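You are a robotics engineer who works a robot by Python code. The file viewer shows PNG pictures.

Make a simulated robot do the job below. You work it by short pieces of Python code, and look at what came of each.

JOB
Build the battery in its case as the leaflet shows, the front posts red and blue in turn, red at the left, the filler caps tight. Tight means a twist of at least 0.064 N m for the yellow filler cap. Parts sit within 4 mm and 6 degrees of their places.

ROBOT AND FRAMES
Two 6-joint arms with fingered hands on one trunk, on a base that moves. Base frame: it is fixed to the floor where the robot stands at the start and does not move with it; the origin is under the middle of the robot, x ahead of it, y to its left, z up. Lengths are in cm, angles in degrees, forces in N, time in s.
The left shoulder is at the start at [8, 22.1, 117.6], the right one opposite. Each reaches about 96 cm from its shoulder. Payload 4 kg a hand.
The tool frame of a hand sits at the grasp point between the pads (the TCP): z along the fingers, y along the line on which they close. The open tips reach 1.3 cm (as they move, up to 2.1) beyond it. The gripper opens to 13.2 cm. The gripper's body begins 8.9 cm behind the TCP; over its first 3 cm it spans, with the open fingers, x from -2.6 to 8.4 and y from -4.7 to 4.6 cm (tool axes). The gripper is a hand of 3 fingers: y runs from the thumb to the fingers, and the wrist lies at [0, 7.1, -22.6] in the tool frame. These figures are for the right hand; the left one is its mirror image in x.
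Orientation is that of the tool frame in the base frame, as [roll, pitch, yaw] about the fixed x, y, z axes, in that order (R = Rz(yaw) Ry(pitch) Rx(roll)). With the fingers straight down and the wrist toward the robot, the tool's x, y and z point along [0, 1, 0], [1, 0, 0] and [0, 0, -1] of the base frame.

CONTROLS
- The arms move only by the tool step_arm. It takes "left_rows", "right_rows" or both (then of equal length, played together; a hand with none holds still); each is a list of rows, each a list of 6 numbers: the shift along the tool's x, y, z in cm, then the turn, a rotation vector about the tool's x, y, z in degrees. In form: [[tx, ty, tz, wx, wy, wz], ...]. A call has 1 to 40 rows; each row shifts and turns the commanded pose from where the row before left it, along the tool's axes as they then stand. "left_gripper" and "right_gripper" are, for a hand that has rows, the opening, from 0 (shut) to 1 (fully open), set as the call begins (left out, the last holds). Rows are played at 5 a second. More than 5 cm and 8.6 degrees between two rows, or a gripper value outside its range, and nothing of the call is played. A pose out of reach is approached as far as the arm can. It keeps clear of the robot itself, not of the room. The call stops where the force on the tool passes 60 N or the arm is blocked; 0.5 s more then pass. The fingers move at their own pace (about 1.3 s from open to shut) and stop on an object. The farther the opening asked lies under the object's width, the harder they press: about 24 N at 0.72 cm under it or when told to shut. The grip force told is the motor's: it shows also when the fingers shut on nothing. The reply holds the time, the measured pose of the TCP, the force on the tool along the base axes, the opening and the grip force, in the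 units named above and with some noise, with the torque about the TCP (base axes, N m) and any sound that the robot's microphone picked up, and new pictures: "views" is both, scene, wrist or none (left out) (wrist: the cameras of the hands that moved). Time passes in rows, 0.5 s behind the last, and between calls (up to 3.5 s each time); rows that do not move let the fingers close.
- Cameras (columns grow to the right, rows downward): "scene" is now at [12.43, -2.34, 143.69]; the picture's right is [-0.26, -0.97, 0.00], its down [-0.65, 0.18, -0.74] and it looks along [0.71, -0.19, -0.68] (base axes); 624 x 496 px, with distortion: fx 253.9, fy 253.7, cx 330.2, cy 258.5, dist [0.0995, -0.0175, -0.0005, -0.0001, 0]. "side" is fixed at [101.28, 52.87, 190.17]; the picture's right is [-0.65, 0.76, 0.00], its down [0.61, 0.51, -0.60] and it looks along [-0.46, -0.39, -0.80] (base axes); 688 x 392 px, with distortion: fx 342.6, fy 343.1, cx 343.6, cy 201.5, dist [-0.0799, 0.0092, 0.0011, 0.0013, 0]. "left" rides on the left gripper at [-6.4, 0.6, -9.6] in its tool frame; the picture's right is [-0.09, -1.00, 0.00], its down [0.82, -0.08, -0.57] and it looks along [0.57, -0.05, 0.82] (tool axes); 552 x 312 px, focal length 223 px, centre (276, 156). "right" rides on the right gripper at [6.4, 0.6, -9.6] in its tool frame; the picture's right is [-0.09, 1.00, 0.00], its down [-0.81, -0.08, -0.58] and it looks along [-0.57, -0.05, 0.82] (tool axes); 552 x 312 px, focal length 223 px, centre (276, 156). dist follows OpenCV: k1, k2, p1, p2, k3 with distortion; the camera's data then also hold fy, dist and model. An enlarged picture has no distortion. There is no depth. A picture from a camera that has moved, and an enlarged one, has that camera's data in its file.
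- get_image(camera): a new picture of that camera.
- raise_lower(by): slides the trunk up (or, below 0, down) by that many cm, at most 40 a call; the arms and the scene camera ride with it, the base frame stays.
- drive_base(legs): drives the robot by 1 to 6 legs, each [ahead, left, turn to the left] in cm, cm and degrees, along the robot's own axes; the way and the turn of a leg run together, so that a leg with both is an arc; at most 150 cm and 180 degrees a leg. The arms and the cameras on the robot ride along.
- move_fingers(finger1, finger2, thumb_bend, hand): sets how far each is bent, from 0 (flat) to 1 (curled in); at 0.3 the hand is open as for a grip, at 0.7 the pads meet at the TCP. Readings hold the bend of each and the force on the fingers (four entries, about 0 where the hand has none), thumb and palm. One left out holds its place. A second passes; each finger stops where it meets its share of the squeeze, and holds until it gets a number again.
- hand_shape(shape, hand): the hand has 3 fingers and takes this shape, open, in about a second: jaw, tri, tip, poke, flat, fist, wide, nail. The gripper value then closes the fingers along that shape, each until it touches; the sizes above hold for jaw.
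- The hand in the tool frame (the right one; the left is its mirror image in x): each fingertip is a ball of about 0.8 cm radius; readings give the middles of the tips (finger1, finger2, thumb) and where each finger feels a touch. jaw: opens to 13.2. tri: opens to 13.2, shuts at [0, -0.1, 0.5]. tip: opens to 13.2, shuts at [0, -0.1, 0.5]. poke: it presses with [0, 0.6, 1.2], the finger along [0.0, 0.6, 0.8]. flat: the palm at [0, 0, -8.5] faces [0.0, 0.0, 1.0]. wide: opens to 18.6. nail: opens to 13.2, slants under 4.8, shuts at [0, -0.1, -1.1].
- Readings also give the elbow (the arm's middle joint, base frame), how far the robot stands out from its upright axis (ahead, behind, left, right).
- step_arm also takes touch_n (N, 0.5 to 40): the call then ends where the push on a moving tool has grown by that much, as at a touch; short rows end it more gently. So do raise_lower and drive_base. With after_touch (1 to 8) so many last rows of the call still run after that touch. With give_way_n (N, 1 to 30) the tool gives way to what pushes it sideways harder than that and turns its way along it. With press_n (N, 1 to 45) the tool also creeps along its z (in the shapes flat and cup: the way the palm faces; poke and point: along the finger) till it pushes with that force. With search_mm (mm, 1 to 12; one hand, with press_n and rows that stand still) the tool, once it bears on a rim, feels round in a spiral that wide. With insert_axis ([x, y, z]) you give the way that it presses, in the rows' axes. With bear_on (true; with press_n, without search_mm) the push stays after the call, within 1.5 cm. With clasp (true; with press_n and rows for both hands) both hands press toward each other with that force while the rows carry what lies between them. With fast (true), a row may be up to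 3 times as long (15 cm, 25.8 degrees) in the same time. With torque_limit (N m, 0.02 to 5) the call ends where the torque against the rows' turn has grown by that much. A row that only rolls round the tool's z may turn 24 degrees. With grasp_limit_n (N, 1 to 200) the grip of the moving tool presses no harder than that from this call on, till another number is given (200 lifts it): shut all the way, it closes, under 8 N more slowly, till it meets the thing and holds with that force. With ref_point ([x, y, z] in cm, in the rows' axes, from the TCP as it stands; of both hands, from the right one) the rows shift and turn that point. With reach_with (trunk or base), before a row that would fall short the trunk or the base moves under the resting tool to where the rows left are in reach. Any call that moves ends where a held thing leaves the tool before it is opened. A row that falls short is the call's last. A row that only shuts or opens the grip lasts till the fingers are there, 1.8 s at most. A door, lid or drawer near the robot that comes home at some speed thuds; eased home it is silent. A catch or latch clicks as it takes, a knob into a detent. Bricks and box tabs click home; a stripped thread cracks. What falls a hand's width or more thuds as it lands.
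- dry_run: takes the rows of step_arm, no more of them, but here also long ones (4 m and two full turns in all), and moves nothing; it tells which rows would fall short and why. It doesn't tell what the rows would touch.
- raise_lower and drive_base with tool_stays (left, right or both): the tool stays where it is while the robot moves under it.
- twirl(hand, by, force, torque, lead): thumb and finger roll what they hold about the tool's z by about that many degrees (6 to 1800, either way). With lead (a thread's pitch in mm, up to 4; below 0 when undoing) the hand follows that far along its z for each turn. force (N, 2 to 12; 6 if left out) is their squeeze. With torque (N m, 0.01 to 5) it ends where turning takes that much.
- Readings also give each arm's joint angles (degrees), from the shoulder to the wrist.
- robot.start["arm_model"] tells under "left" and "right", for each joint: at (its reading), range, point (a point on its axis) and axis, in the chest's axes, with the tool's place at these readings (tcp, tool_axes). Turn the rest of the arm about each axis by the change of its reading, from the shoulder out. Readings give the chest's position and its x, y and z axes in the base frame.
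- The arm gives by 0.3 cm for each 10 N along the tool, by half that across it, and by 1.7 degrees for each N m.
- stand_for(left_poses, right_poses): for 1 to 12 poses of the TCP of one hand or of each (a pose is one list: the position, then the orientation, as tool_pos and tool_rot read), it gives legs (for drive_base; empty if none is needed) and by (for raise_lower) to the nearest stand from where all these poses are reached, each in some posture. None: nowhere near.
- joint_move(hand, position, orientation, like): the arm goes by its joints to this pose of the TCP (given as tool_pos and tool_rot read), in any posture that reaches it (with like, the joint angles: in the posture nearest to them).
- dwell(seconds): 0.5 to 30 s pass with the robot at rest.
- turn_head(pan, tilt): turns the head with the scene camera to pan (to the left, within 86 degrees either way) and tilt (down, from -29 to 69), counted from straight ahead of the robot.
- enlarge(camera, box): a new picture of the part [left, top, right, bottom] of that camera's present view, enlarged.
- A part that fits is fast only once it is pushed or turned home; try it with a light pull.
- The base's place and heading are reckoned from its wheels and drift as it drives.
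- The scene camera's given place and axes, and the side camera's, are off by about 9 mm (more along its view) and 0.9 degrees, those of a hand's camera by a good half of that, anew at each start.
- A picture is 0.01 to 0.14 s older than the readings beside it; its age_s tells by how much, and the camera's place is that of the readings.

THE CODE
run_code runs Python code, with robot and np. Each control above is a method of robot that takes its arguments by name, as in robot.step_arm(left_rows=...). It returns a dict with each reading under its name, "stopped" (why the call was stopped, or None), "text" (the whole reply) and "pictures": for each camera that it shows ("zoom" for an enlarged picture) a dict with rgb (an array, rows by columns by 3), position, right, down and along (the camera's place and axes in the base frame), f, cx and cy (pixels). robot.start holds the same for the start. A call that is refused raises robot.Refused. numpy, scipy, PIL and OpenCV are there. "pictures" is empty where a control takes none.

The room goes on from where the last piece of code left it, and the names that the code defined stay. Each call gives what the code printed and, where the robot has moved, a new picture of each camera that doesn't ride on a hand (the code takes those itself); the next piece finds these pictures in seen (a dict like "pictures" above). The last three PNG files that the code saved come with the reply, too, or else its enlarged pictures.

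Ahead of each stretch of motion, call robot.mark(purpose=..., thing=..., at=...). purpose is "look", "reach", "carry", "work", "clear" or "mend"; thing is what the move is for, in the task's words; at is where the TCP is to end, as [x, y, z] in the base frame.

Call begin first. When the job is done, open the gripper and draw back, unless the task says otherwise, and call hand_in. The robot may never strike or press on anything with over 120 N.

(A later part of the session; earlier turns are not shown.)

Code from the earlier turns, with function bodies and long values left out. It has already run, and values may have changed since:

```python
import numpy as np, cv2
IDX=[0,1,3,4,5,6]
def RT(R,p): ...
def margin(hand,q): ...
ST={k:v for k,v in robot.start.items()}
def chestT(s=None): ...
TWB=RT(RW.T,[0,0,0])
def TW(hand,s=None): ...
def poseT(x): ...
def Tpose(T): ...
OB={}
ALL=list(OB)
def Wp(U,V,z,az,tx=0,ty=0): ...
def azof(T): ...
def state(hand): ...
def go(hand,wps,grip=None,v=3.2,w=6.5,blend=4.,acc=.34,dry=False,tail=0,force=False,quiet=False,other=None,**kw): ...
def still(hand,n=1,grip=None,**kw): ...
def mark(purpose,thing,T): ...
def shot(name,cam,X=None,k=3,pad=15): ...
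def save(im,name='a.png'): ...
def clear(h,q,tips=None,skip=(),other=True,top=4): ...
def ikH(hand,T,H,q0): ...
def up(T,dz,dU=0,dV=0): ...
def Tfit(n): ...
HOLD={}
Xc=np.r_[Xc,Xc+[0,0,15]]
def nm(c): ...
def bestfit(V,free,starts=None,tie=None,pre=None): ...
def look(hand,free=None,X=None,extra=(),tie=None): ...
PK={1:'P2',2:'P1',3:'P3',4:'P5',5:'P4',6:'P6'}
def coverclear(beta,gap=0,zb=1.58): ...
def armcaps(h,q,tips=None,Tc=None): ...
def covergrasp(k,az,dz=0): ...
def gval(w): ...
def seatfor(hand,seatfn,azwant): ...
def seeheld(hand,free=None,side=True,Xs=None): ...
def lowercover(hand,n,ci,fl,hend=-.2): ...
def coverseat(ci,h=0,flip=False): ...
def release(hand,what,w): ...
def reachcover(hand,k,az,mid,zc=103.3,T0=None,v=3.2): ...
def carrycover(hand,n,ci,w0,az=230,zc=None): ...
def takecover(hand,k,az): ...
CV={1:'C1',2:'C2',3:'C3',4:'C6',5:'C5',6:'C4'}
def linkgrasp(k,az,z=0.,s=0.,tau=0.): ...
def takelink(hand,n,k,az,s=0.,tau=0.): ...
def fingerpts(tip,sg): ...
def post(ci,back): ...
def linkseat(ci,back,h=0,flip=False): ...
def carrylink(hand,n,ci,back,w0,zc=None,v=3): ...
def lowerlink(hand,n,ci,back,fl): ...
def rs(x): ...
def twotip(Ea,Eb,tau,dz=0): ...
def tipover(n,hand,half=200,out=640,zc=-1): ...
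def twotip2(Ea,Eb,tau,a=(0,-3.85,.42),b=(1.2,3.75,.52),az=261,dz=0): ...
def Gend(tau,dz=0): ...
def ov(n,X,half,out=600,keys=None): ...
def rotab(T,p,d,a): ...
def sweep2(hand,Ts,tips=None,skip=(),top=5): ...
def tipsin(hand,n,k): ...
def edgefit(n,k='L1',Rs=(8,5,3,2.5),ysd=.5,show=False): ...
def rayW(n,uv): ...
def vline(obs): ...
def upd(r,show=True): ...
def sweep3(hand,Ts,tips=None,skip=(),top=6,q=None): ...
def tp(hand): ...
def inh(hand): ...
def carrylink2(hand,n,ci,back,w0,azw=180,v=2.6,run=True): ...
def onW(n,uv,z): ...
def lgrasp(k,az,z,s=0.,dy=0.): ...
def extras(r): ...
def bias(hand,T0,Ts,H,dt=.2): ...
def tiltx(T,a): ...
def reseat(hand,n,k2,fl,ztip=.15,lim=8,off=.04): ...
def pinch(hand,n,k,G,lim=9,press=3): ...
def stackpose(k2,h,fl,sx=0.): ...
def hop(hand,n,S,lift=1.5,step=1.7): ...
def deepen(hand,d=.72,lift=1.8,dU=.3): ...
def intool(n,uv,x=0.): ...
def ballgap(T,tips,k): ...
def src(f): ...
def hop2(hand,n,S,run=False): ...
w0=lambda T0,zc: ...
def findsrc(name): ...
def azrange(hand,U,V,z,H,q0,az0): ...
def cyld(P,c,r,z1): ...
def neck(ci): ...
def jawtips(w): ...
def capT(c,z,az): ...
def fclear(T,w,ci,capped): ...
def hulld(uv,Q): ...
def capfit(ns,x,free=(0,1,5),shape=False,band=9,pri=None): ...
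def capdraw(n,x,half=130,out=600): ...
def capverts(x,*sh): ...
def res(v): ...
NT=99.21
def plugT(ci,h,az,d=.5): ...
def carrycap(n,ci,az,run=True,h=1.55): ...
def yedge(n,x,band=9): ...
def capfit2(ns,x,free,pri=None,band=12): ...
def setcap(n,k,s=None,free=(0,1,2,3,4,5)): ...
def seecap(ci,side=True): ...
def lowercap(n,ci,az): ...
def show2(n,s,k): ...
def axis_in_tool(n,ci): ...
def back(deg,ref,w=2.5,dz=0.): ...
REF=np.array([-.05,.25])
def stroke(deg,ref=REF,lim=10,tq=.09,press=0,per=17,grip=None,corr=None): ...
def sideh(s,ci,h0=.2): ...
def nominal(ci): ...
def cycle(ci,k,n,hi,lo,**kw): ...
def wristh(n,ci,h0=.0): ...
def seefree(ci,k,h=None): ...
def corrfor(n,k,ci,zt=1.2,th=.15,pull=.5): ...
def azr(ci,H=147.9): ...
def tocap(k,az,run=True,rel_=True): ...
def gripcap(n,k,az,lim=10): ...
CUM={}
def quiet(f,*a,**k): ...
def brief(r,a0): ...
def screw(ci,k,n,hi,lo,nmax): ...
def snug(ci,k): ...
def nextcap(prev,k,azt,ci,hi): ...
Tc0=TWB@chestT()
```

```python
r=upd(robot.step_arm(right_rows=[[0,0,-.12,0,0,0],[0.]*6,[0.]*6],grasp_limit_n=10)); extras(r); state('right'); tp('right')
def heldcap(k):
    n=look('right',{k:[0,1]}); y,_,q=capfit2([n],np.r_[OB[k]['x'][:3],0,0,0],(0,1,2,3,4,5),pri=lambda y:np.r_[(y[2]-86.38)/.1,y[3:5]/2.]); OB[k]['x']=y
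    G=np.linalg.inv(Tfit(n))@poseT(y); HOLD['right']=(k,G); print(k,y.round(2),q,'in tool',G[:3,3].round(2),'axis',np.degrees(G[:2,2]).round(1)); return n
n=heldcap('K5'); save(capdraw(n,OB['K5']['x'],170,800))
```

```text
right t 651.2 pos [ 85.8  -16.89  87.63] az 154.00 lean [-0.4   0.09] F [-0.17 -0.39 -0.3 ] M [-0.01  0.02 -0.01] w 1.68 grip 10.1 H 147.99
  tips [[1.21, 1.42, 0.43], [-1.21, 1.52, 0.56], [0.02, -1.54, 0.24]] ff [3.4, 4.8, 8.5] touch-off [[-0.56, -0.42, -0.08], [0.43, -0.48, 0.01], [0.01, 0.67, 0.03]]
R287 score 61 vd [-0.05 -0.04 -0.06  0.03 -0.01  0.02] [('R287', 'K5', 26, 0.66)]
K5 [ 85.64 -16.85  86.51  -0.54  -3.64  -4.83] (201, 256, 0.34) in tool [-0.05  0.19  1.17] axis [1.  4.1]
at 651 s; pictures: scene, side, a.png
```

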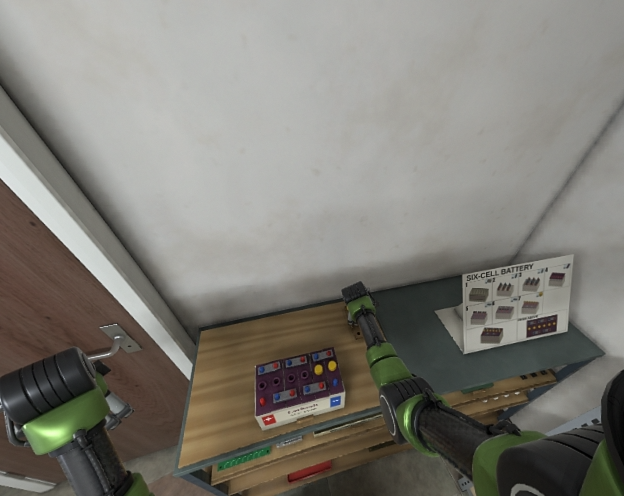

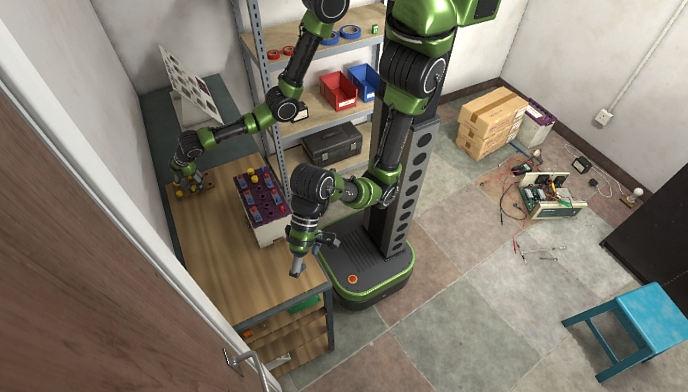

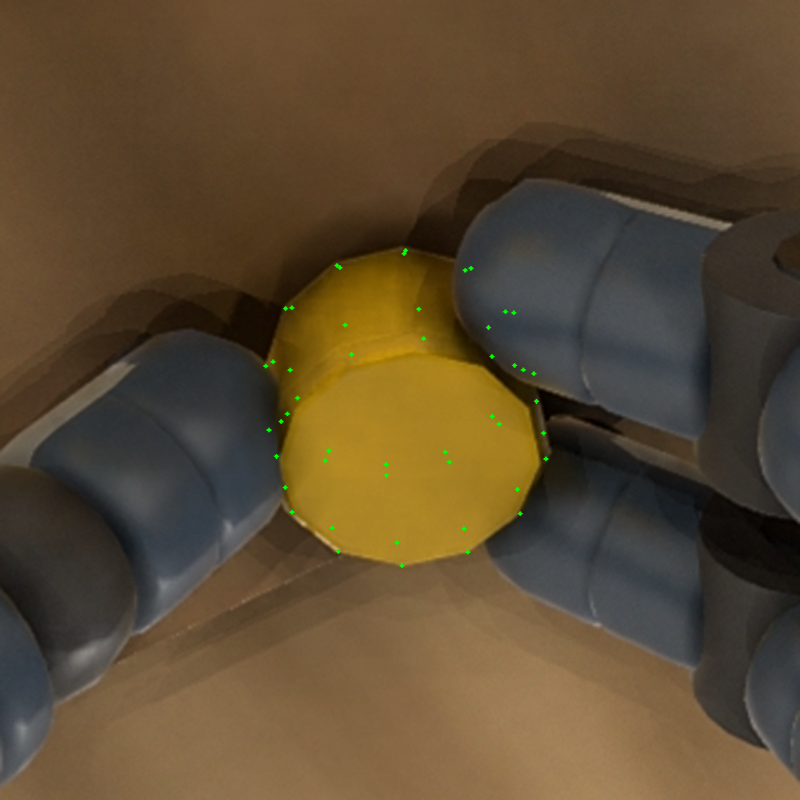

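```python
def gripcap(n,k,az,lim=10):
    G=Wp(*OB[k]['x'][:2],87.66,az)@RT(np.eye(3),[-REF[0]*.6,-.27,0]); mark('reach','filler cap',G)
    go('right',[up(G,1.75),G],T0=Tfit(n),v=.6,blend=.3,touch_n=2.5,quiet=True)
    still('right',3,grip=0.,grasp_limit_n=lim); tp('right'); return heldcap(k)
n,s=carrycap(n,4,195); k='K5'; ims=[capdraw(n,OB[k]['x'],170,600)]
off=np.linalg.norm(OB[k]['x'][:2]-neck(4)); assert off<.45
n,s=lowercap(n,4,195); save(np.hstack(ims+[capdraw(n,OB[k]['x'],170,600),capdraw(s,OB[k]['x'],70,600)]))
```

```text
check right n 20 err 0.00@3 margin 4.6 elbow z 110 step 5 end [ -29.   -0.  120.  -10.  -81. -167.]
  held [(1.5, 'C6', 19), (1.6, 'K1', 19), (2.0, 'C3', 19), (2.0, 'P5', 19)]
  clear [(0.9, 'f0', 'K1', 18), (1.2, 'f1', 'P5', 18), (1.3, 'f1', 'C6', 18), (1.5, 'f0', 'C6', 18), (1.5, 'm1', 'P5', 18), (1.6, 'f2', 'P5', 18)]
  arms (np.float64(24.4), 'fore', 'wrist', 19)
right t 655.7 pos [ 64.36   6.21 101.85] az 194.80 lean [ 0.53 -0.07] F [-0.14  0.37  0.5 ] M [-0.01 -0.    0.02] w 1.68 grip 10.1 H 147.98
  tips [[1.21, 1.42, 0.43], [-1.21, 1.52, 0.56], [0.02, -1.54, 0.24]] ff [3.4, 5.1, 8.1] touch-off [[-0.5, -0.43, 0.0], [0.42, -0.55, -0.1], [-0.05, 0.66, 0.03]]
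R288 score 701 vd [ 0.05  0.17 -0.02 -0.03  0.   -0.05] [('R288', 'C6', 21, 0.89), ('S289', 'C6', 35, 0.42)]
K5 [ 64.16   6.26 100.62  -1.45  -5.18   4.62] (220, 335, 0.61) in tool [-0.07  0.17  1.2 ] axis [-2.1  4.4]
plug off neck [0.09 0.17] h 1.41 neck [64.11  6.08]
STOPPED: stopped in row 7 (right hand): the force on the tool changed by as much as was asked; the commanded pose now lies on the row's line, as far along as the tool got
right t 657.5 pos [ 64.27   6.14 100.83] az 194.70 lean [-0.03  0.1 ] F [ 1.44 -0.41 -2.1 ] M [-0.01  0.03  0.  ] w 1.6 grip 9.7 H 147.97
  tips [[1.21, 1.42, 0.43], [-1.21, 1.34, 0.45], [0.0, -1.71, 0.43]] ff [3.9, 5.3, 9.1] touch-off [[-0.42, -0.43, 0.06], [0.39, -0.33, 0.04], [-0.04, 0.72, -0.08]]
R290 score 670 vd [-0.04 -0.01  0.    0.02 -0.02  0.02] [('R290', 'C6', 13, 0.56), ('S291', 'C6', 32, 0.68)]
K5 [64.15  6.1  99.66 -0.62 -3.9   4.1 ] (230, 347, 0.62) in tool [-0.06  0.1   1.25] axis [-1.3  3.7]
plug off neck [0.05 0.  ] h 0.45 neck [64.13  6.1 ]
at 658 s; pictures: scene, side, a.png
```

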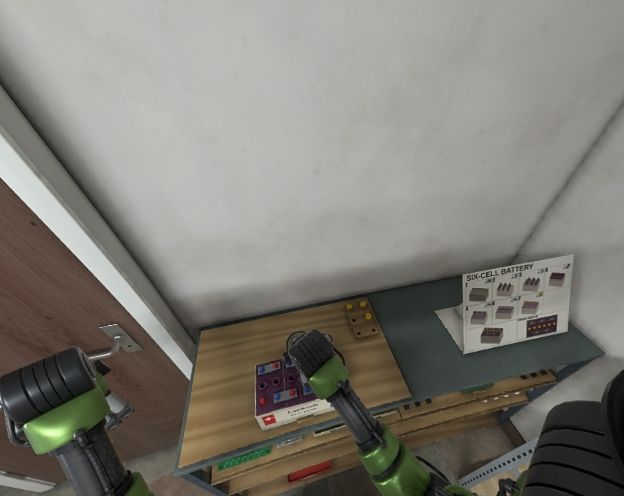

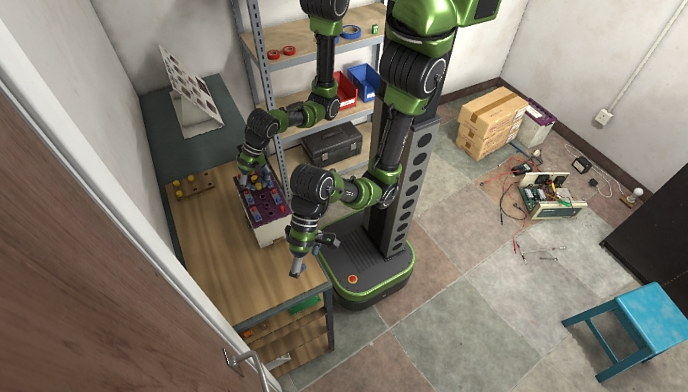

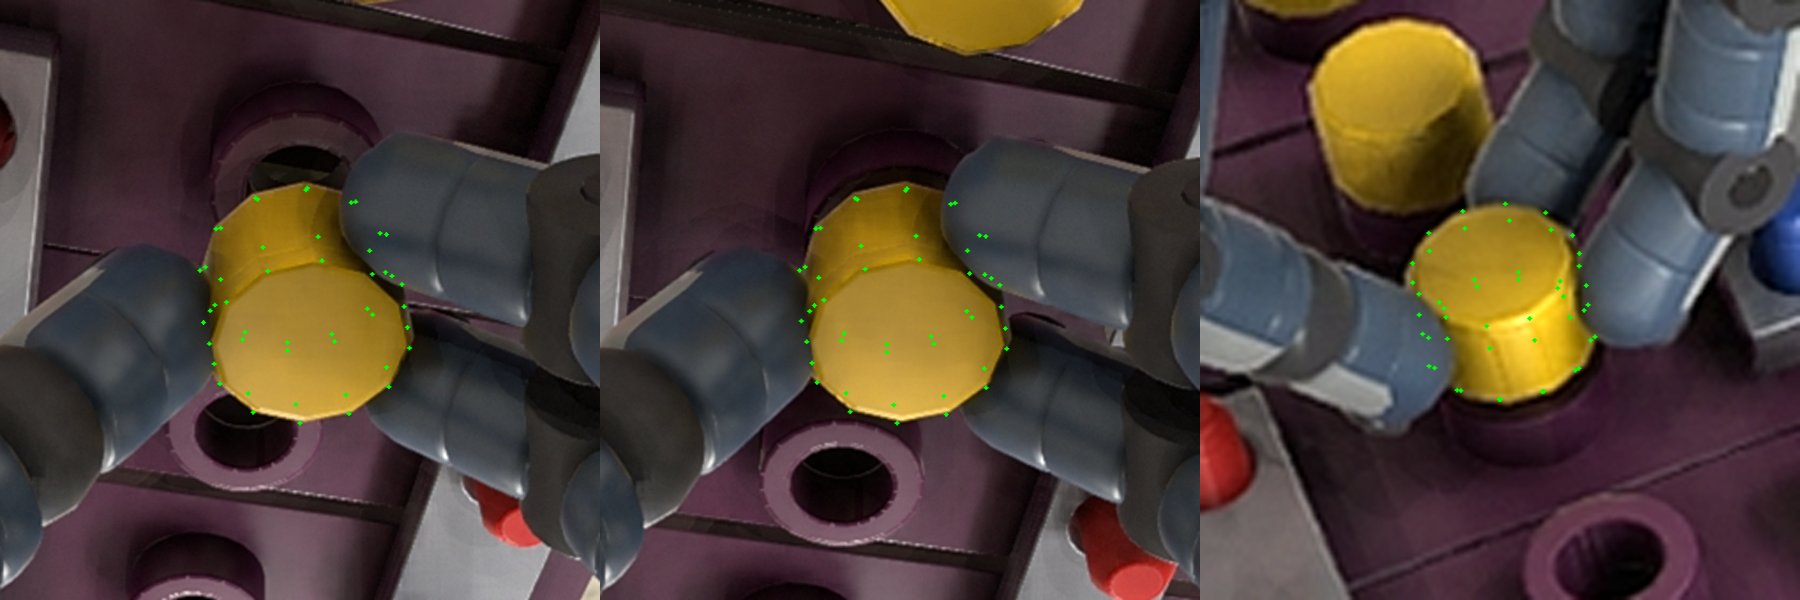

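```python
n,done=screw(4,'K5',n,196,126,3)
```

```text
68 az 195->126.2 F [4.5, -0.1, 2.6] Mz 0.01 ff [5.2, 7.9, 11.3] z 100.74  corr None | open ff 0.1 h 0.47 dyaw -5 tool [0.1  0.14 0.96] cover [-0.22  0.35] 179.3
139 az 196->125.9 F [0.9, -0.5, -0.6] Mz 0.04 ff [4.1, 4.2, 7.8] z 100.83  corr [ 0.08 -0.21 -0.24] | open ff 0.0 h 0.42 dyaw -1 tool [-0.01  0.38  1.22] cover [-0.22  0.26] 178.9
209 az 196->125.9 F [0.1, 0.0, 0.1] Mz 0.03 ff [4.0, 5.0, 8.3] z 100.70  corr None | open ff 0.1 h 0.38 dyaw -3 tool [0.02 0.3  1.23] cover [-0.21  0.27] 179.3
at 671 s; pictures: scene, side, a.png
```

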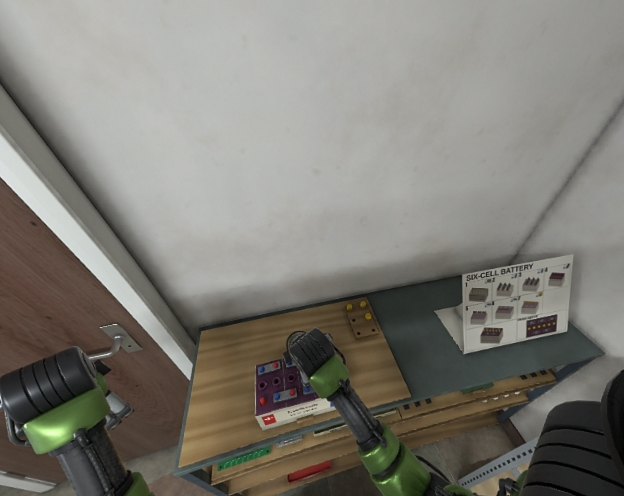

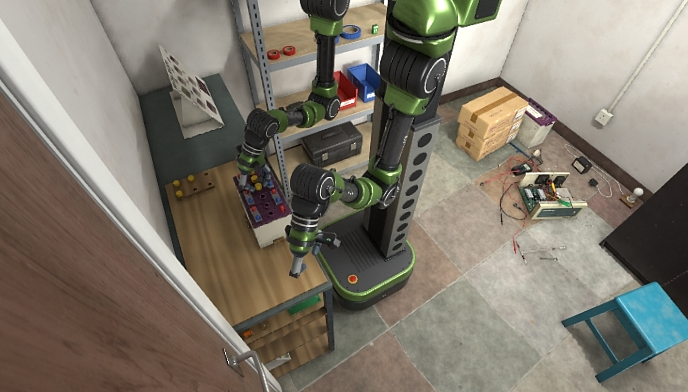

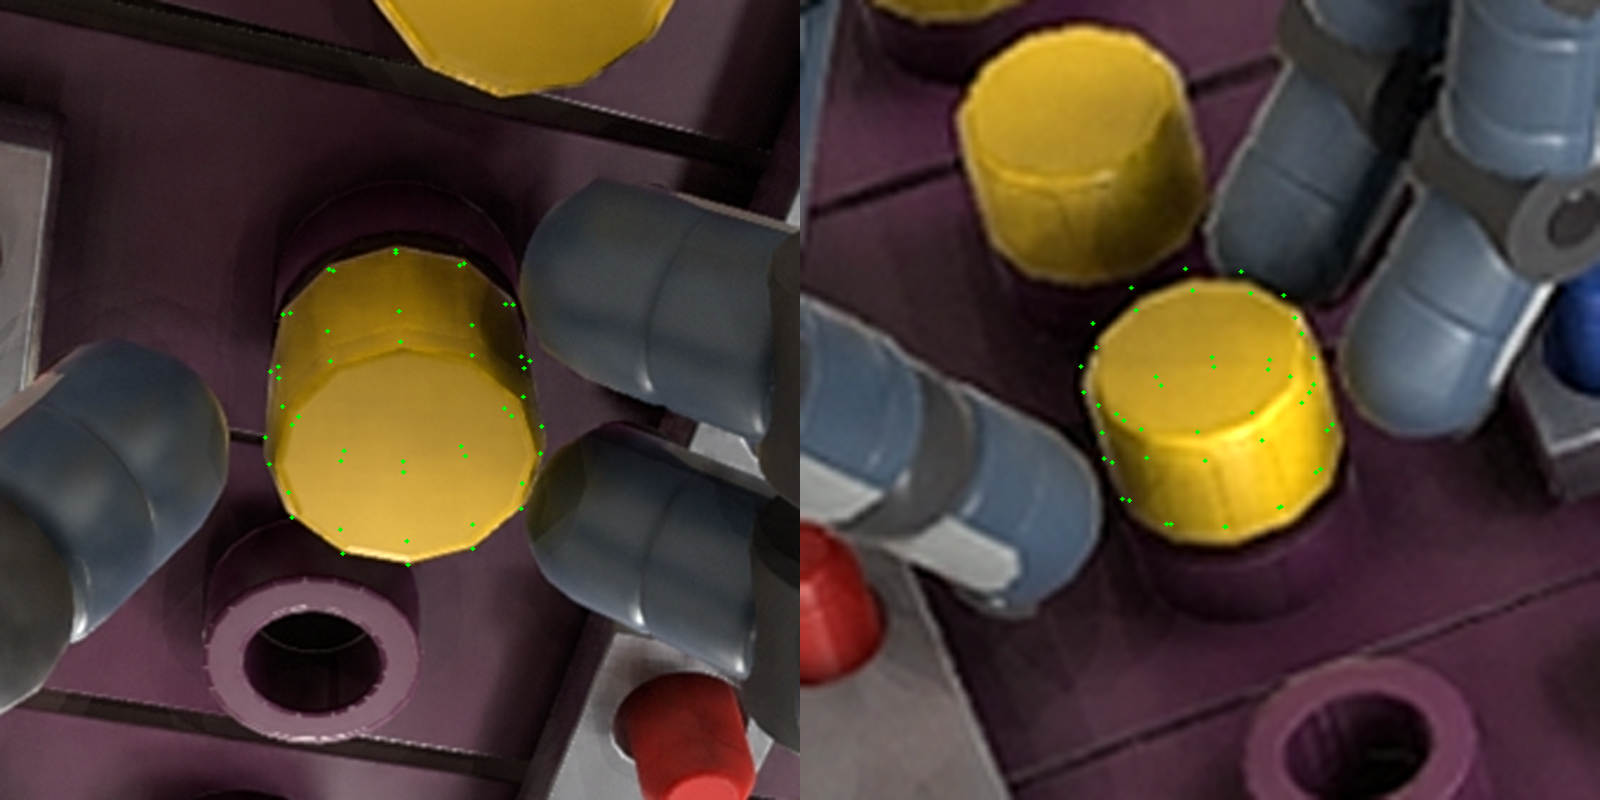

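```python
def survey(views=('right','side','scene'),extra=()):
    ns=list(extra)
    for cam in views:
        m=nm({'right':'R','side':'S','scene':'H','left':'L'}[cam]); shot(m,cam) if cam in('right','left') else shot(m,cam,Xc,6,4); ns.append(m)
    free={k:[0,1,5] for k in list(CV.values())+list(PK.values())+['case','L1','L2','L3','L4','L5']}
    quiet(bestfit,{m:ALL for m in ns},free); Ci=np.linalg.inv(poseT(OB['case']['x'])); print('case',OB['case']['x'].round(2))
    def off(k,p0,a0=0):
        x=Tpose(Ci@poseT(OB[k]['x'])); d=x[:2]-p0; return '%s (%+.2f %+.2f |%.2f| %+.1f)'%(k,d[0],d[1],np.linalg.norm(d),(x[5]-a0+90)%180-90)
    for ci in range(1,7): p0=np.array([0,(3.5-ci)*4.]); print(ci,off(PK[ci],p0),off(CV[ci],p0))
    print([off(k,np.array([sx*4.2,(3-ci)*4.]),90) for k,ci,sx in(('L1',1,1),('L5',3,1),('L2',5,1),('L3',2,-1),('L4',4,-1))]); return ns
ns=survey()
save(np.hstack([ov(ns[1],[64,8,97],260,900),ov(ns[2],[62,8,97],330,900)]))
```

```text
case [64.37  7.89 85.25  0.    0.   -1.12]
1 P2 (-0.09 -0.03 |0.10| -0.0) C1 (-0.22 +0.06 |0.23| -0.1)
2 P1 (+0.02 +0.10 |0.10| -0.3) C2 (-0.11 +0.21 |0.24| +0.1)
3 P3 (-0.05 +0.08 |0.10| +0.1) C3 (-0.20 +0.04 |0.20| -0.2)
4 P5 (-0.10 +0.10 |0.14| -0.8) C6 (-0.23 +0.22 |0.32| +0.9)
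5 P4 (-0.05 +0.01 |0.05| -0.7) C5 (-0.18 +0.05 |0.18| -2.5)
6 P6 (-0.07 +0.02 |0.08| -0.8) C4 (-0.01 -0.05 |0.05| -1.5)
['L1 (-0.04 +0.03 |0.04| +3.8)', 'L5 (-0.06 +0.05 |0.07| -0.5)', 'L2 (-0.07 -0.07 |0.10| +1.6)', 'L3 (-0.06 +0.17 |0.18| -0.1)', 'L4 (-0.08 +0.07 |0.11| -0.3)']
at 671 s; pictures: a.png
```

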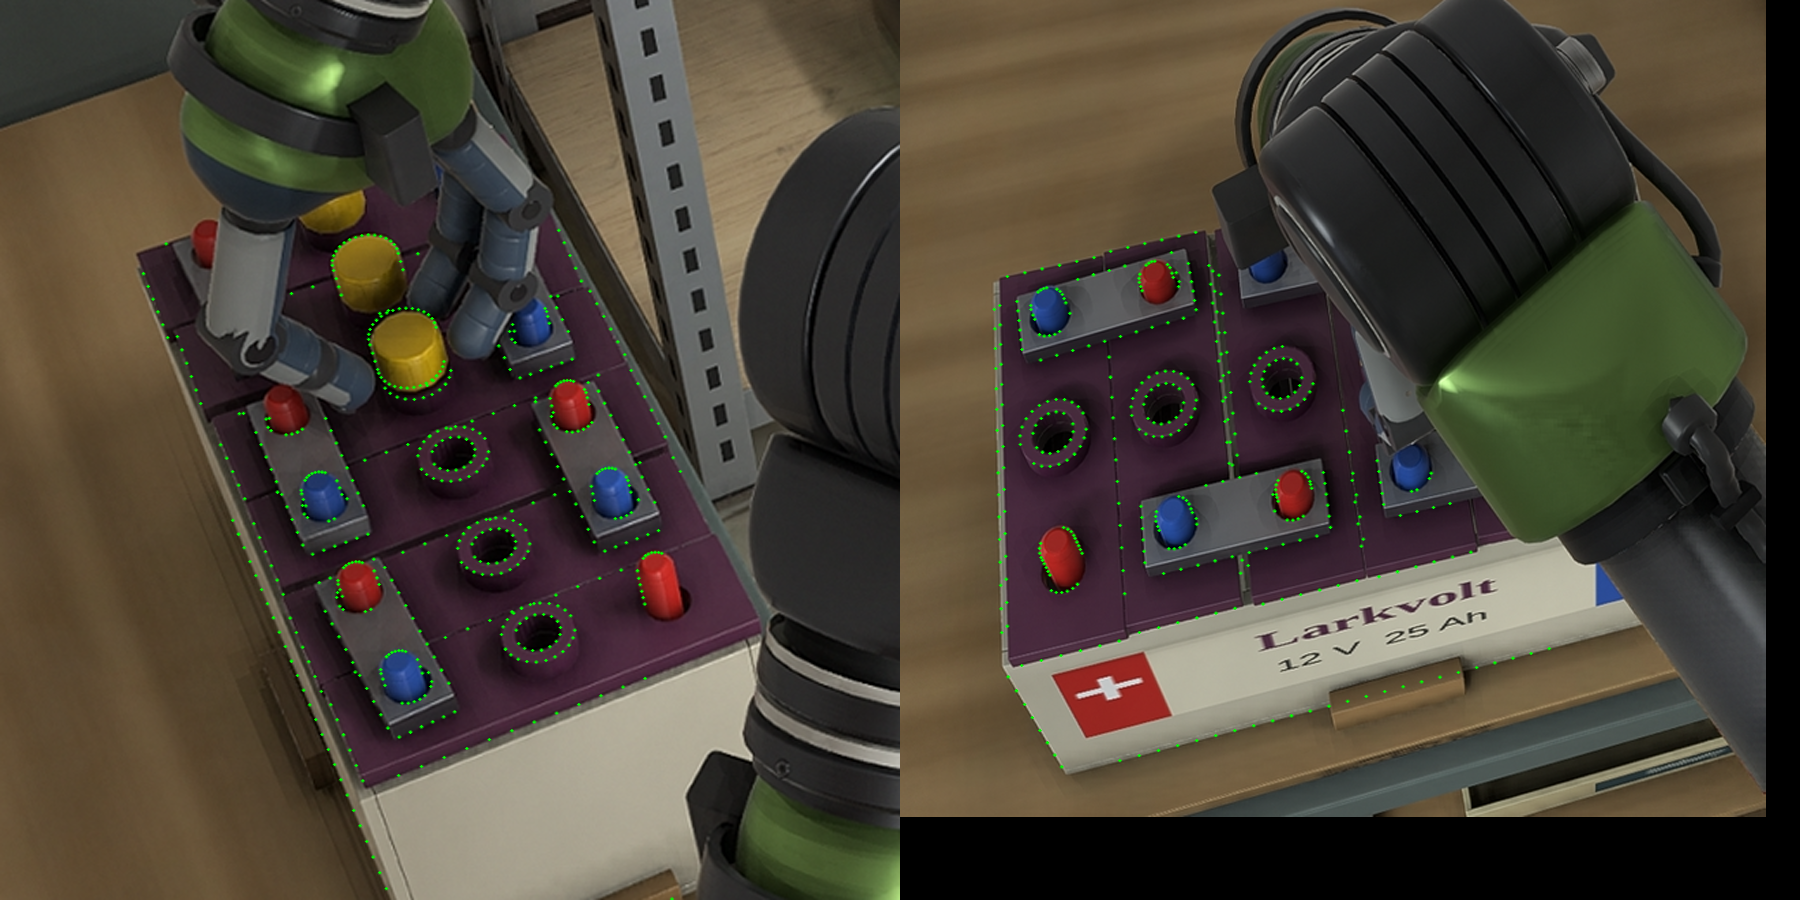

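```python
def stroke(deg,ref=REF,lim=10,tq=.09,press=0,per=17,grip=None,corr=None,shift=None):
    m=int(np.ceil(deg/per)); pre=[] if grip is None else [[0.]*6] if corr is None else [[float(a) for a in corr]+[0.]*3]+[[0.]*6]*3
    if shift is not None: pre=pre+[[float(shift[0]),float(shift[1]),0,0,0,0]]
    rows=pre+[[0,0,0,0,0,deg/m]]*m; a0=azof(TW('right')); kw={}; t0=ST['t']
    if press: kw['press_n']=press
    if grip is not None: kw['right_gripper']=grip
    r=upd(robot.step_arm(right_rows=rows,ref_point=[float(ref[0]),float(ref[1]),0.],torque_limit=tq,grasp_limit_n=lim,**kw)); extras(r); state('right'); tp('right')
    print('  turned %.1f in %.1f s'%((a0-azof(TW('right')))%360,ST['t']-t0)); return r
def screw(ci,k,n,hi,lo,nmax):
    "strokes till the torque stop; returns the last view and whether it stopped"
    for i in range(nmax):
        a0=azof(TW('right'))%360; mark('work','filler cap',capT(neck(ci),100.6,lo)); first=k not in CUM; cum=CUM.get(k,0); per=11.5 if cum+a0-lo>690 else 20
        d=nominal(ci)-neck(ci); far=np.linalg.norm(d)>.24 and not first; sh=(Tfit(n)[:3,:3].T@np.r_[.7*d,0])[:2] if far else None
        c=None if first else corrfor(n,k,ci,pull=0 if far else .4,th=.17)
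        ref=(axis_in_tool(n,ci)[:2]+HOLD['right'][1][:2,3])/2 if first else REF
        r=quiet(stroke,a0-lo,ref=ref,lim=12,per=min(per,17) if first else per,**(dict(press=3) if first else dict(grip=0.,corr=c,shift=sh))); CUM[k]=cum+a0-azof(TW('right'))%360
        txt='%3.0f %s corr %s%s'%(CUM[k],brief(r,a0),c if c is None else c.round(2),'' if sh is None else ' shift %s'%sh.round(2))
        if r['stopped']: print(txt); return n,True
        mark('work','filler cap',capT(neck(ci),100.6,hi)); quiet(back,hi-azof(TW('right'))%360,REF); y0=OB[k]['x'][5]; ff=ST['right_finger forces']
        n,s=quiet(seefree,ci,k,.5 if first else None); y=OB[k]['x']; p=(np.linalg.inv(Tfit(n))@np.r_[y[:3],1])[:3]
        print(txt,'| open ff %.1f h %.2f dyaw %.0f tool'%(max(ff),y[2]-NT,(y0-y[5]-(a0-lo)+15)%30-15),p.round(2),'cover',(neck(ci)-nominal(ci)).round(2),'%.1f'%OB[CV[ci]]['x'][5]); show2(n,s,k)
        if max(ff)>1.5 or abs(p[0])>.45 or abs(p[1]-.25)>.45: print('LOOK'); return n,False
    return n,False
n,done=screw(4,'K5',ns[0],196,126,9)
if done:
    n,s=seefree(4,'K5',.12); show2(n,s,'K5')
```

```text
279 az 196->125.9 F [-0.2, 0.9, -0.2] Mz 0.03 ff [5.8, 5.9, 9.6] z 100.77  corr None shift [ 0.19 -0.11] | open ff 0.1 h 0.34 dyaw -1 tool [0.03 0.28 1.3 ] cover [-0.01  0.12] 179.2
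349 az 196->126.0 F [1.2, 0.7, 0.0] Mz -0.01 ff [6.6, 5.2, 10.7] z 100.76  corr None | open ff 0.1 h 0.30 dyaw 1 tool [0.03 0.35 1.22] cover [-0.09  0.14] 179.0
419 az 196->125.8 F [-0.2, -0.3, 0.2] Mz 0.03 ff [4.4, 5.0, 8.8] z 100.61  corr None | open ff 0.1 h 0.25 dyaw -4 tool [0.02 0.31 1.3 ] cover [-0.1   0.15] 178.8
489 az 196->126.0 F [-0.3, 0.4, -0.4] Mz 0.05 ff [5.2, 6.6, 11.0] z 100.71  corr None | open ff 0.1 h 0.23 dyaw -1 tool [0.09 0.27 1.37] cover [-0.01  0.08] 178.1
560 az 196->126.0 F [1.1, 1.5, -0.4] Mz 0.01 ff [6.1, 4.8, 9.7] z 100.80  corr None | open ff 0.1 h 0.19 dyaw -1 tool [0.03 0.48 1.42] cover [-0.19 -0.  ] 178.5
630 az 196->125.9 F [1.5, 1.2, -1.5] Mz -0.01 ff [5.1, 5.7, 9.6] z 100.88  corr None | open ff 0.1 h 0.16 dyaw -2 tool [0.02 0.35 1.42] cover [-0.1   0.01] 177.8
699 az 196->126.4 F [0.4, 0.0, 0.1] Mz 0.00 ff [5.8, 6.6, 10.5] z 100.68  corr [0.   0.   0.22] | open ff 0.1 h 0.12 dyaw -0 tool [-0.02  0.36  1.3 ] cover [-0.15  0.07] 177.4
747 az 196->148.3 F [1.0, 0.5, -0.2] Mz -0.04 ff [4.8, 7.0, 10.3] z 100.58 STOP corr None
R315 score 636 vd [-0.01 -0.08 -0.03  0.05 -0.03  0.05] [('R315', 'C6', 14, 0.63), ('S316', 'C6', 23, 0.21)]
K5 h 0.01 yaw 5.8 (186, 237, 0.28) off neck [-0.02 -0.03] in tool [-0.09  0.28  1.36] cover [ 64.18   5.94 177.33]
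at 706 s; pictures: scene, side, a.png
```

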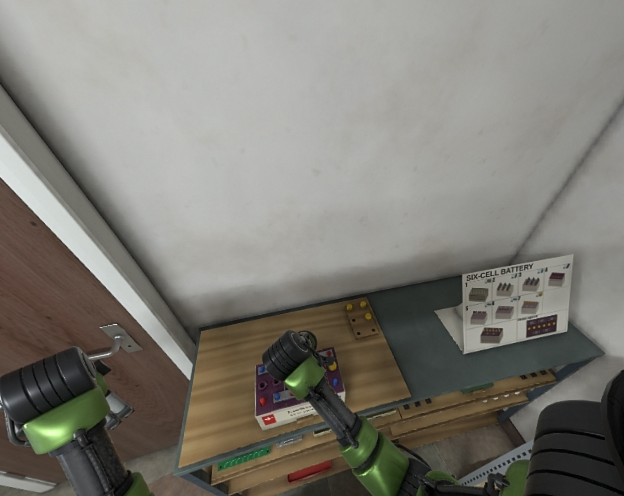

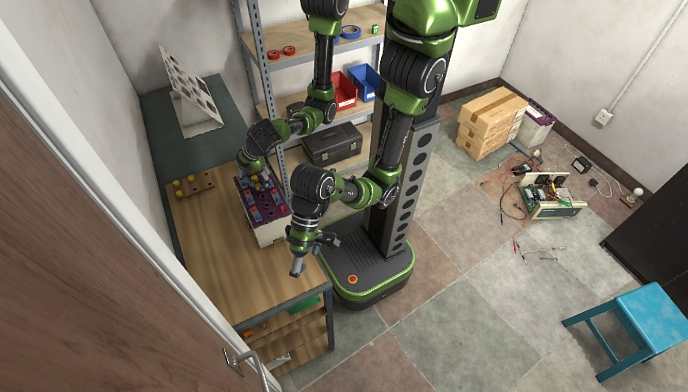

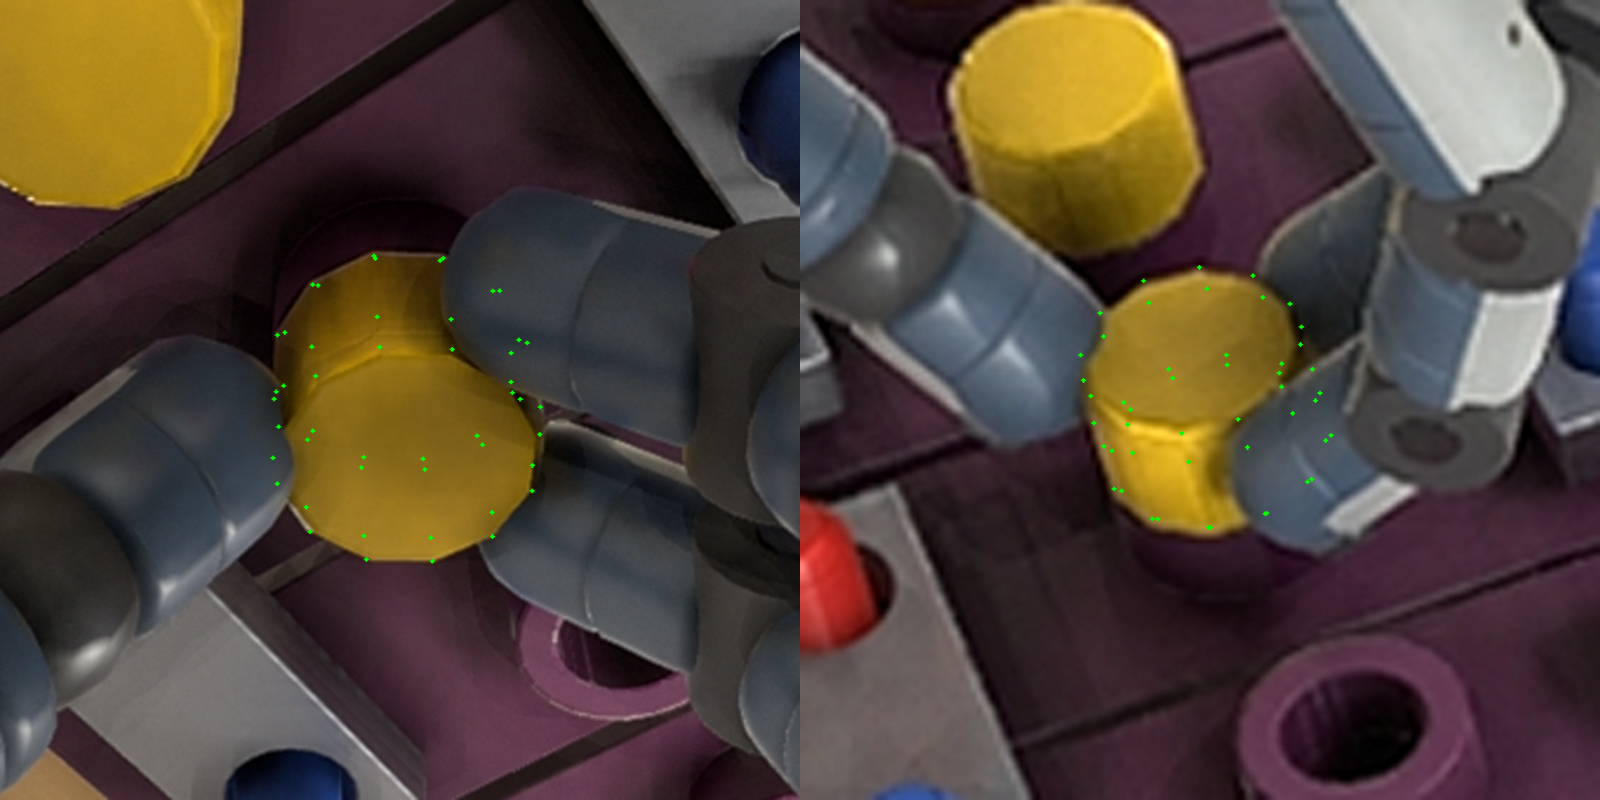

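```python
snug(4,'K5')
```

```text
STOPPED: stopped in row 4 (right hand): the torque grew by the amount asked; the commanded pose is now the measured one
right t 706.8 pos [ 64.34   5.7  100.43] az 141.30 lean [-0.41  0.45] F [ 0.58  0.44 -0.1 ] M [0.05 0.01 0.1 ] w 1.52 grip 11.8 H 148.02
  tips [[1.16, 1.31, 0.43], [-1.23, 1.6, 0.67], [0.01, -1.68, 0.35]] ff [5.6, 6.2, 9.5] touch-off [[-0.45, -0.32, -0.11], [0.35, -0.42, -0.14], [0.0, 0.8, -0.03]]
  turned 7.0 in 1.4 s
R317 score 614 vd [-0.06  0.09  0.09 -0.03 -0.07  0.07] [('R317', 'C6', 12, 0.14), ('S318', 'C6', 23, 0.06)]
K5 h 0.00 yaw 4.8 (182, 243, 0.35) off neck [-0.01 -0.03] in tool [-0.11  0.27  1.37] cover [ 64.17   5.96 177.17]
cap turned on cover 0.9
at 707 s; pictures: scene, side, a.png
```

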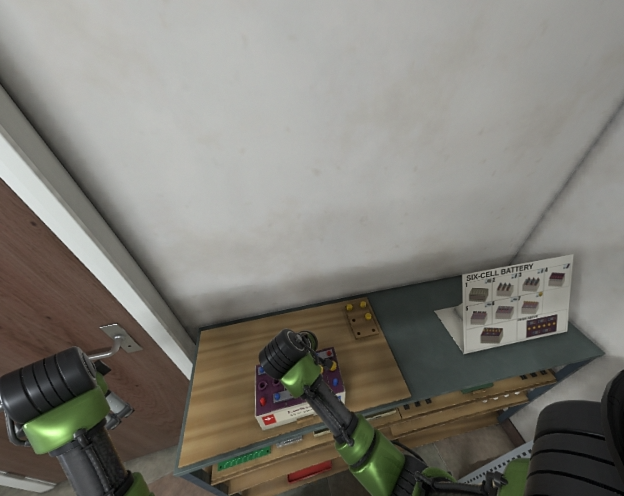

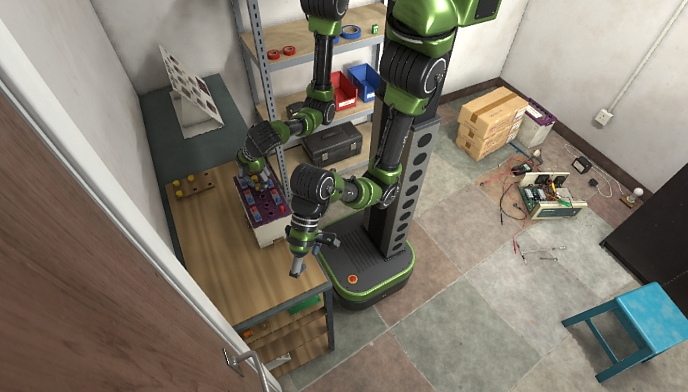

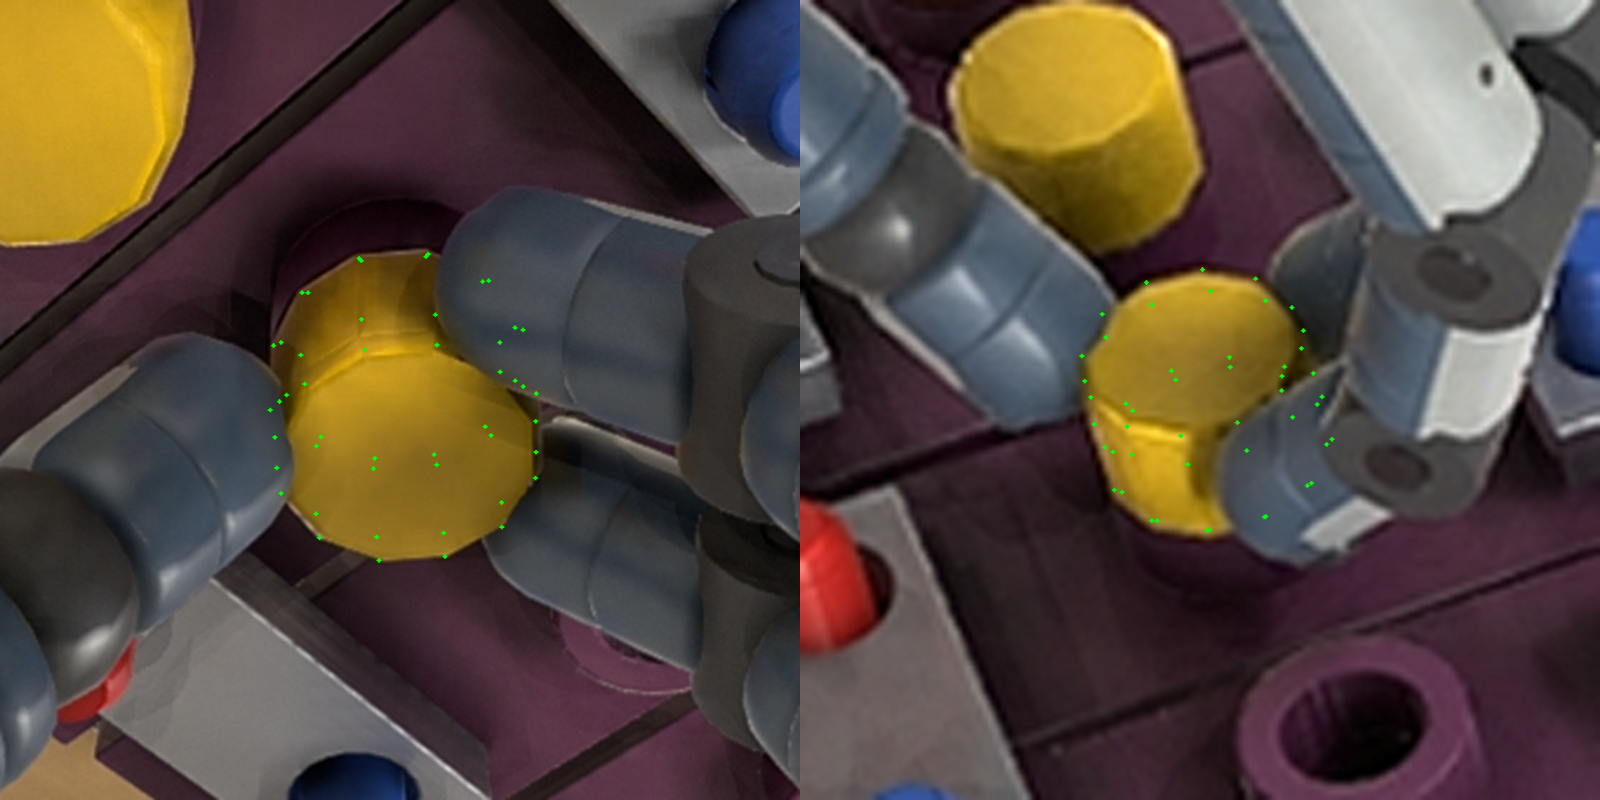

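```python
for ci in(3,2,1):
    for w_ in(1.5,2.5): print(ci,w_,[(az,)+fclear(capT(neck(ci),100.6,az),w_,ci,range(ci+1,7)) for az in(126,130,134,196,199,202,205)])
n,s=nextcap('K5','K2',152,3,199)
```

```text
3 1.5 [(126, 0.4, 2, 'n4'), (130, 0.59, 2, 'n4'), (134, 0.57, 0, 'post3f'), (196, 0.31, 1, 'post3f'), (199, 0.28, 1, 'post3f'), (202, 0.26, 1, 'post3f'), (205, 0.26, 1, 'post3f')]
3 2.5 [(126, 0.38, 2, 'n4'), (130, 0.5, 1, 'n2'), (134, 0.48, 0, 'post3f'), (196, 0.12, 1, 'post3f'), (199, 0.08, 1, 'post3f'), (202, 0.07, 1, 'post3f'), (205, 0.08, 1, 'post3f')]
2 1.5 [(126, 0.53, 1, 'n1'), (130, 0.52, 1, 'n1'), (134, 0.51, 1, 'n1'), (196, 0.33, 1, 'post2f'), (199, 0.31, 1, 'post2f'), (202, 0.28, 1, 'post2f'), (205, 0.27, 1, 'post2f')]
2 2.5 [(126, 0.26, 1, 'n1'), (130, 0.27, 1, 'n1'), (134, 0.29, 1, 'n1'), (196, 0.16, 1, 'post2f'), (199, 0.11, 1, 'post2f'), (202, 0.09, 1, 'post2f'), (205, 0.08, 1, 'post2f')]
1 1.5 [(126, 0.27, 2, 'n2'), (130, 0.46, 2, 'n2'), (134, 0.64, 0, 'post1f'), (196, 0.33, 1, 'post1f'), (199, 0.31, 1, 'post1f'), (202, 0.28, 1, 'post1f'), (205, 0.27, 1, 'post1f')]
1 2.5 [(126, 0.25, 2, 'n2'), (130, 0.45, 2, 'n2'), (134, 0.54, 0, 'post1f'), (196, 0.16, 1, 'post1f'), (199, 0.12, 1, 'post1f'), (202, 0.09, 1, 'post1f'), (205, 0.08, 1, 'post1f')]
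  check right n 20 err 0.00@16 margin 10.4 elbow z 111 step 5 end [   8.   24.   68.  -16.  -55. -154.]
  clear [(1.1, 'f1', 'K2', 18), (1.2, 'f0', 'K2', 18), (1.3, 'f0', 'K5', 0), (1.3, 'f1', 'K5', 0), (1.3, 'f2', 'K2', 18), (1.3, 'f2', 'K5', 0), (1.6, 'f2', 'K1', 0)]
right t 708.3 pos [ 64.33   5.7  100.46] az 141.30 lean [-0.41  0.45] F [-0.6  -0.66 -0.2 ] M [0.03 0.03 0.  ] w 2.44 grip 0.1 H 148.02
right t 712.8 pos [ 85.96 -23.12  90.08] az 152.30 lean [0.23 0.22] F [ 0.64  0.57 -0.2 ] M [ 0.03 -0.01  0.04] w 2.9 grip 0.1 H 147.88
  tips [[1.31, 2.23, 0.51], [-1.21, 2.22, 0.5], [0.01, -2.35, 0.29]] ff [0.1, 0.0, 0.0] touch-off [None, None, None]
R319 score 53 vd [-0.12 -0.16 -0.06  0.12 -0.03  0.03] [('R319', 'K2', 33, 0.53)]
K2 [ 85.5  -22.83] in tool [-0.07  0.45  3.92]
right t 714.8 pos [ 85.66 -22.84  87.63] az 151.70 lean [0.23 0.22] F [-0.09 -0.89  1.2 ] M [-0.01 -0.   -0.02] w 2.89 grip 0.0 H 147.88
right t 716.1 pos [ 85.67 -22.79  87.63] az 151.70 lean [0.23 0.22] F [ 0.16 -0.69  2.8 ] M [ 0.02 -0.02  0.02] w 1.56 grip 9.9 H 147.88
  tips [[1.21, 1.47, 0.57], [-1.13, 1.45, 0.44], [0.0, -1.68, 0.43]] ff [3.6, 3.0, 7.2] touch-off [[-0.36, -0.35, 0.1], [0.39, -0.37, 0.17], [0.02, 0.53, 0.1]]
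R320 score 45 vd [-0.06 -0.1  -0.13  0.05  0.08  0.03] [('R320', 'K2', 30, 0.86)]
K2 [ 85.55 -22.84  86.47  -0.14  -3.82  28.05] (212, 271, 0.41) in tool [0.03 0.18 1.19] axis [3.  2.3]
  check right n 23 err 0.00@3 margin 4.3 elbow z 111 step 5 end [ -34.    3.  117.  -10.  -81. -166.]
  held [(1.5, 'C3', 22), (1.5, 'K5', 22), (2.1, 'C6', 22), (2.2, 'P3', 22)]
  clear [(0.7, 'f0', 'K5', 21), (1.3, 'f0', 'C3', 21), (1.3, 'f1', 'P3', 21), (1.4, 'f2', 'P3', 21), (1.5, 'f1', 'C3', 21), (1.5, 'f2', 'C3', 21)]
  arms (np.float64(21.2), 'fore', 'wrist', 21)
right t 721.2 pos [ 64.34  10.4  101.77] az 199.00 lean [ 0.22 -0.03] F [-0.27  0.97 -0.3 ] M [-0.02 -0.02 -0.01] w 1.57 grip 9.8 H 147.94
  tips [[1.21, 1.47, 0.57], [-1.13, 1.45, 0.44], [0.07, -1.62, 0.28]] ff [4.3, 4.7, 8.6] touch-off [[-0.4, -0.49, -0.16], [0.39, -0.45, 0.08], [-0.03, 0.68, 0.14]]
R321 score 531 vd [-0.03  0.05  0.05 -0.04 -0.03 -0.03] [('R321', 'C3', 26, 0.26), ('S322', 'C3', 38, 0.3)]
K2 [ 64.2   10.22 100.56  -1.69  -3.4   15.31] (252, 341, 0.43) in tool [0.07 0.2  1.18] axis [-1.8  3.2]
plug off neck [0.01 0.28] h 1.35 neck [64.22  9.93]
at 721 s; pictures: scene, side, a.png
```

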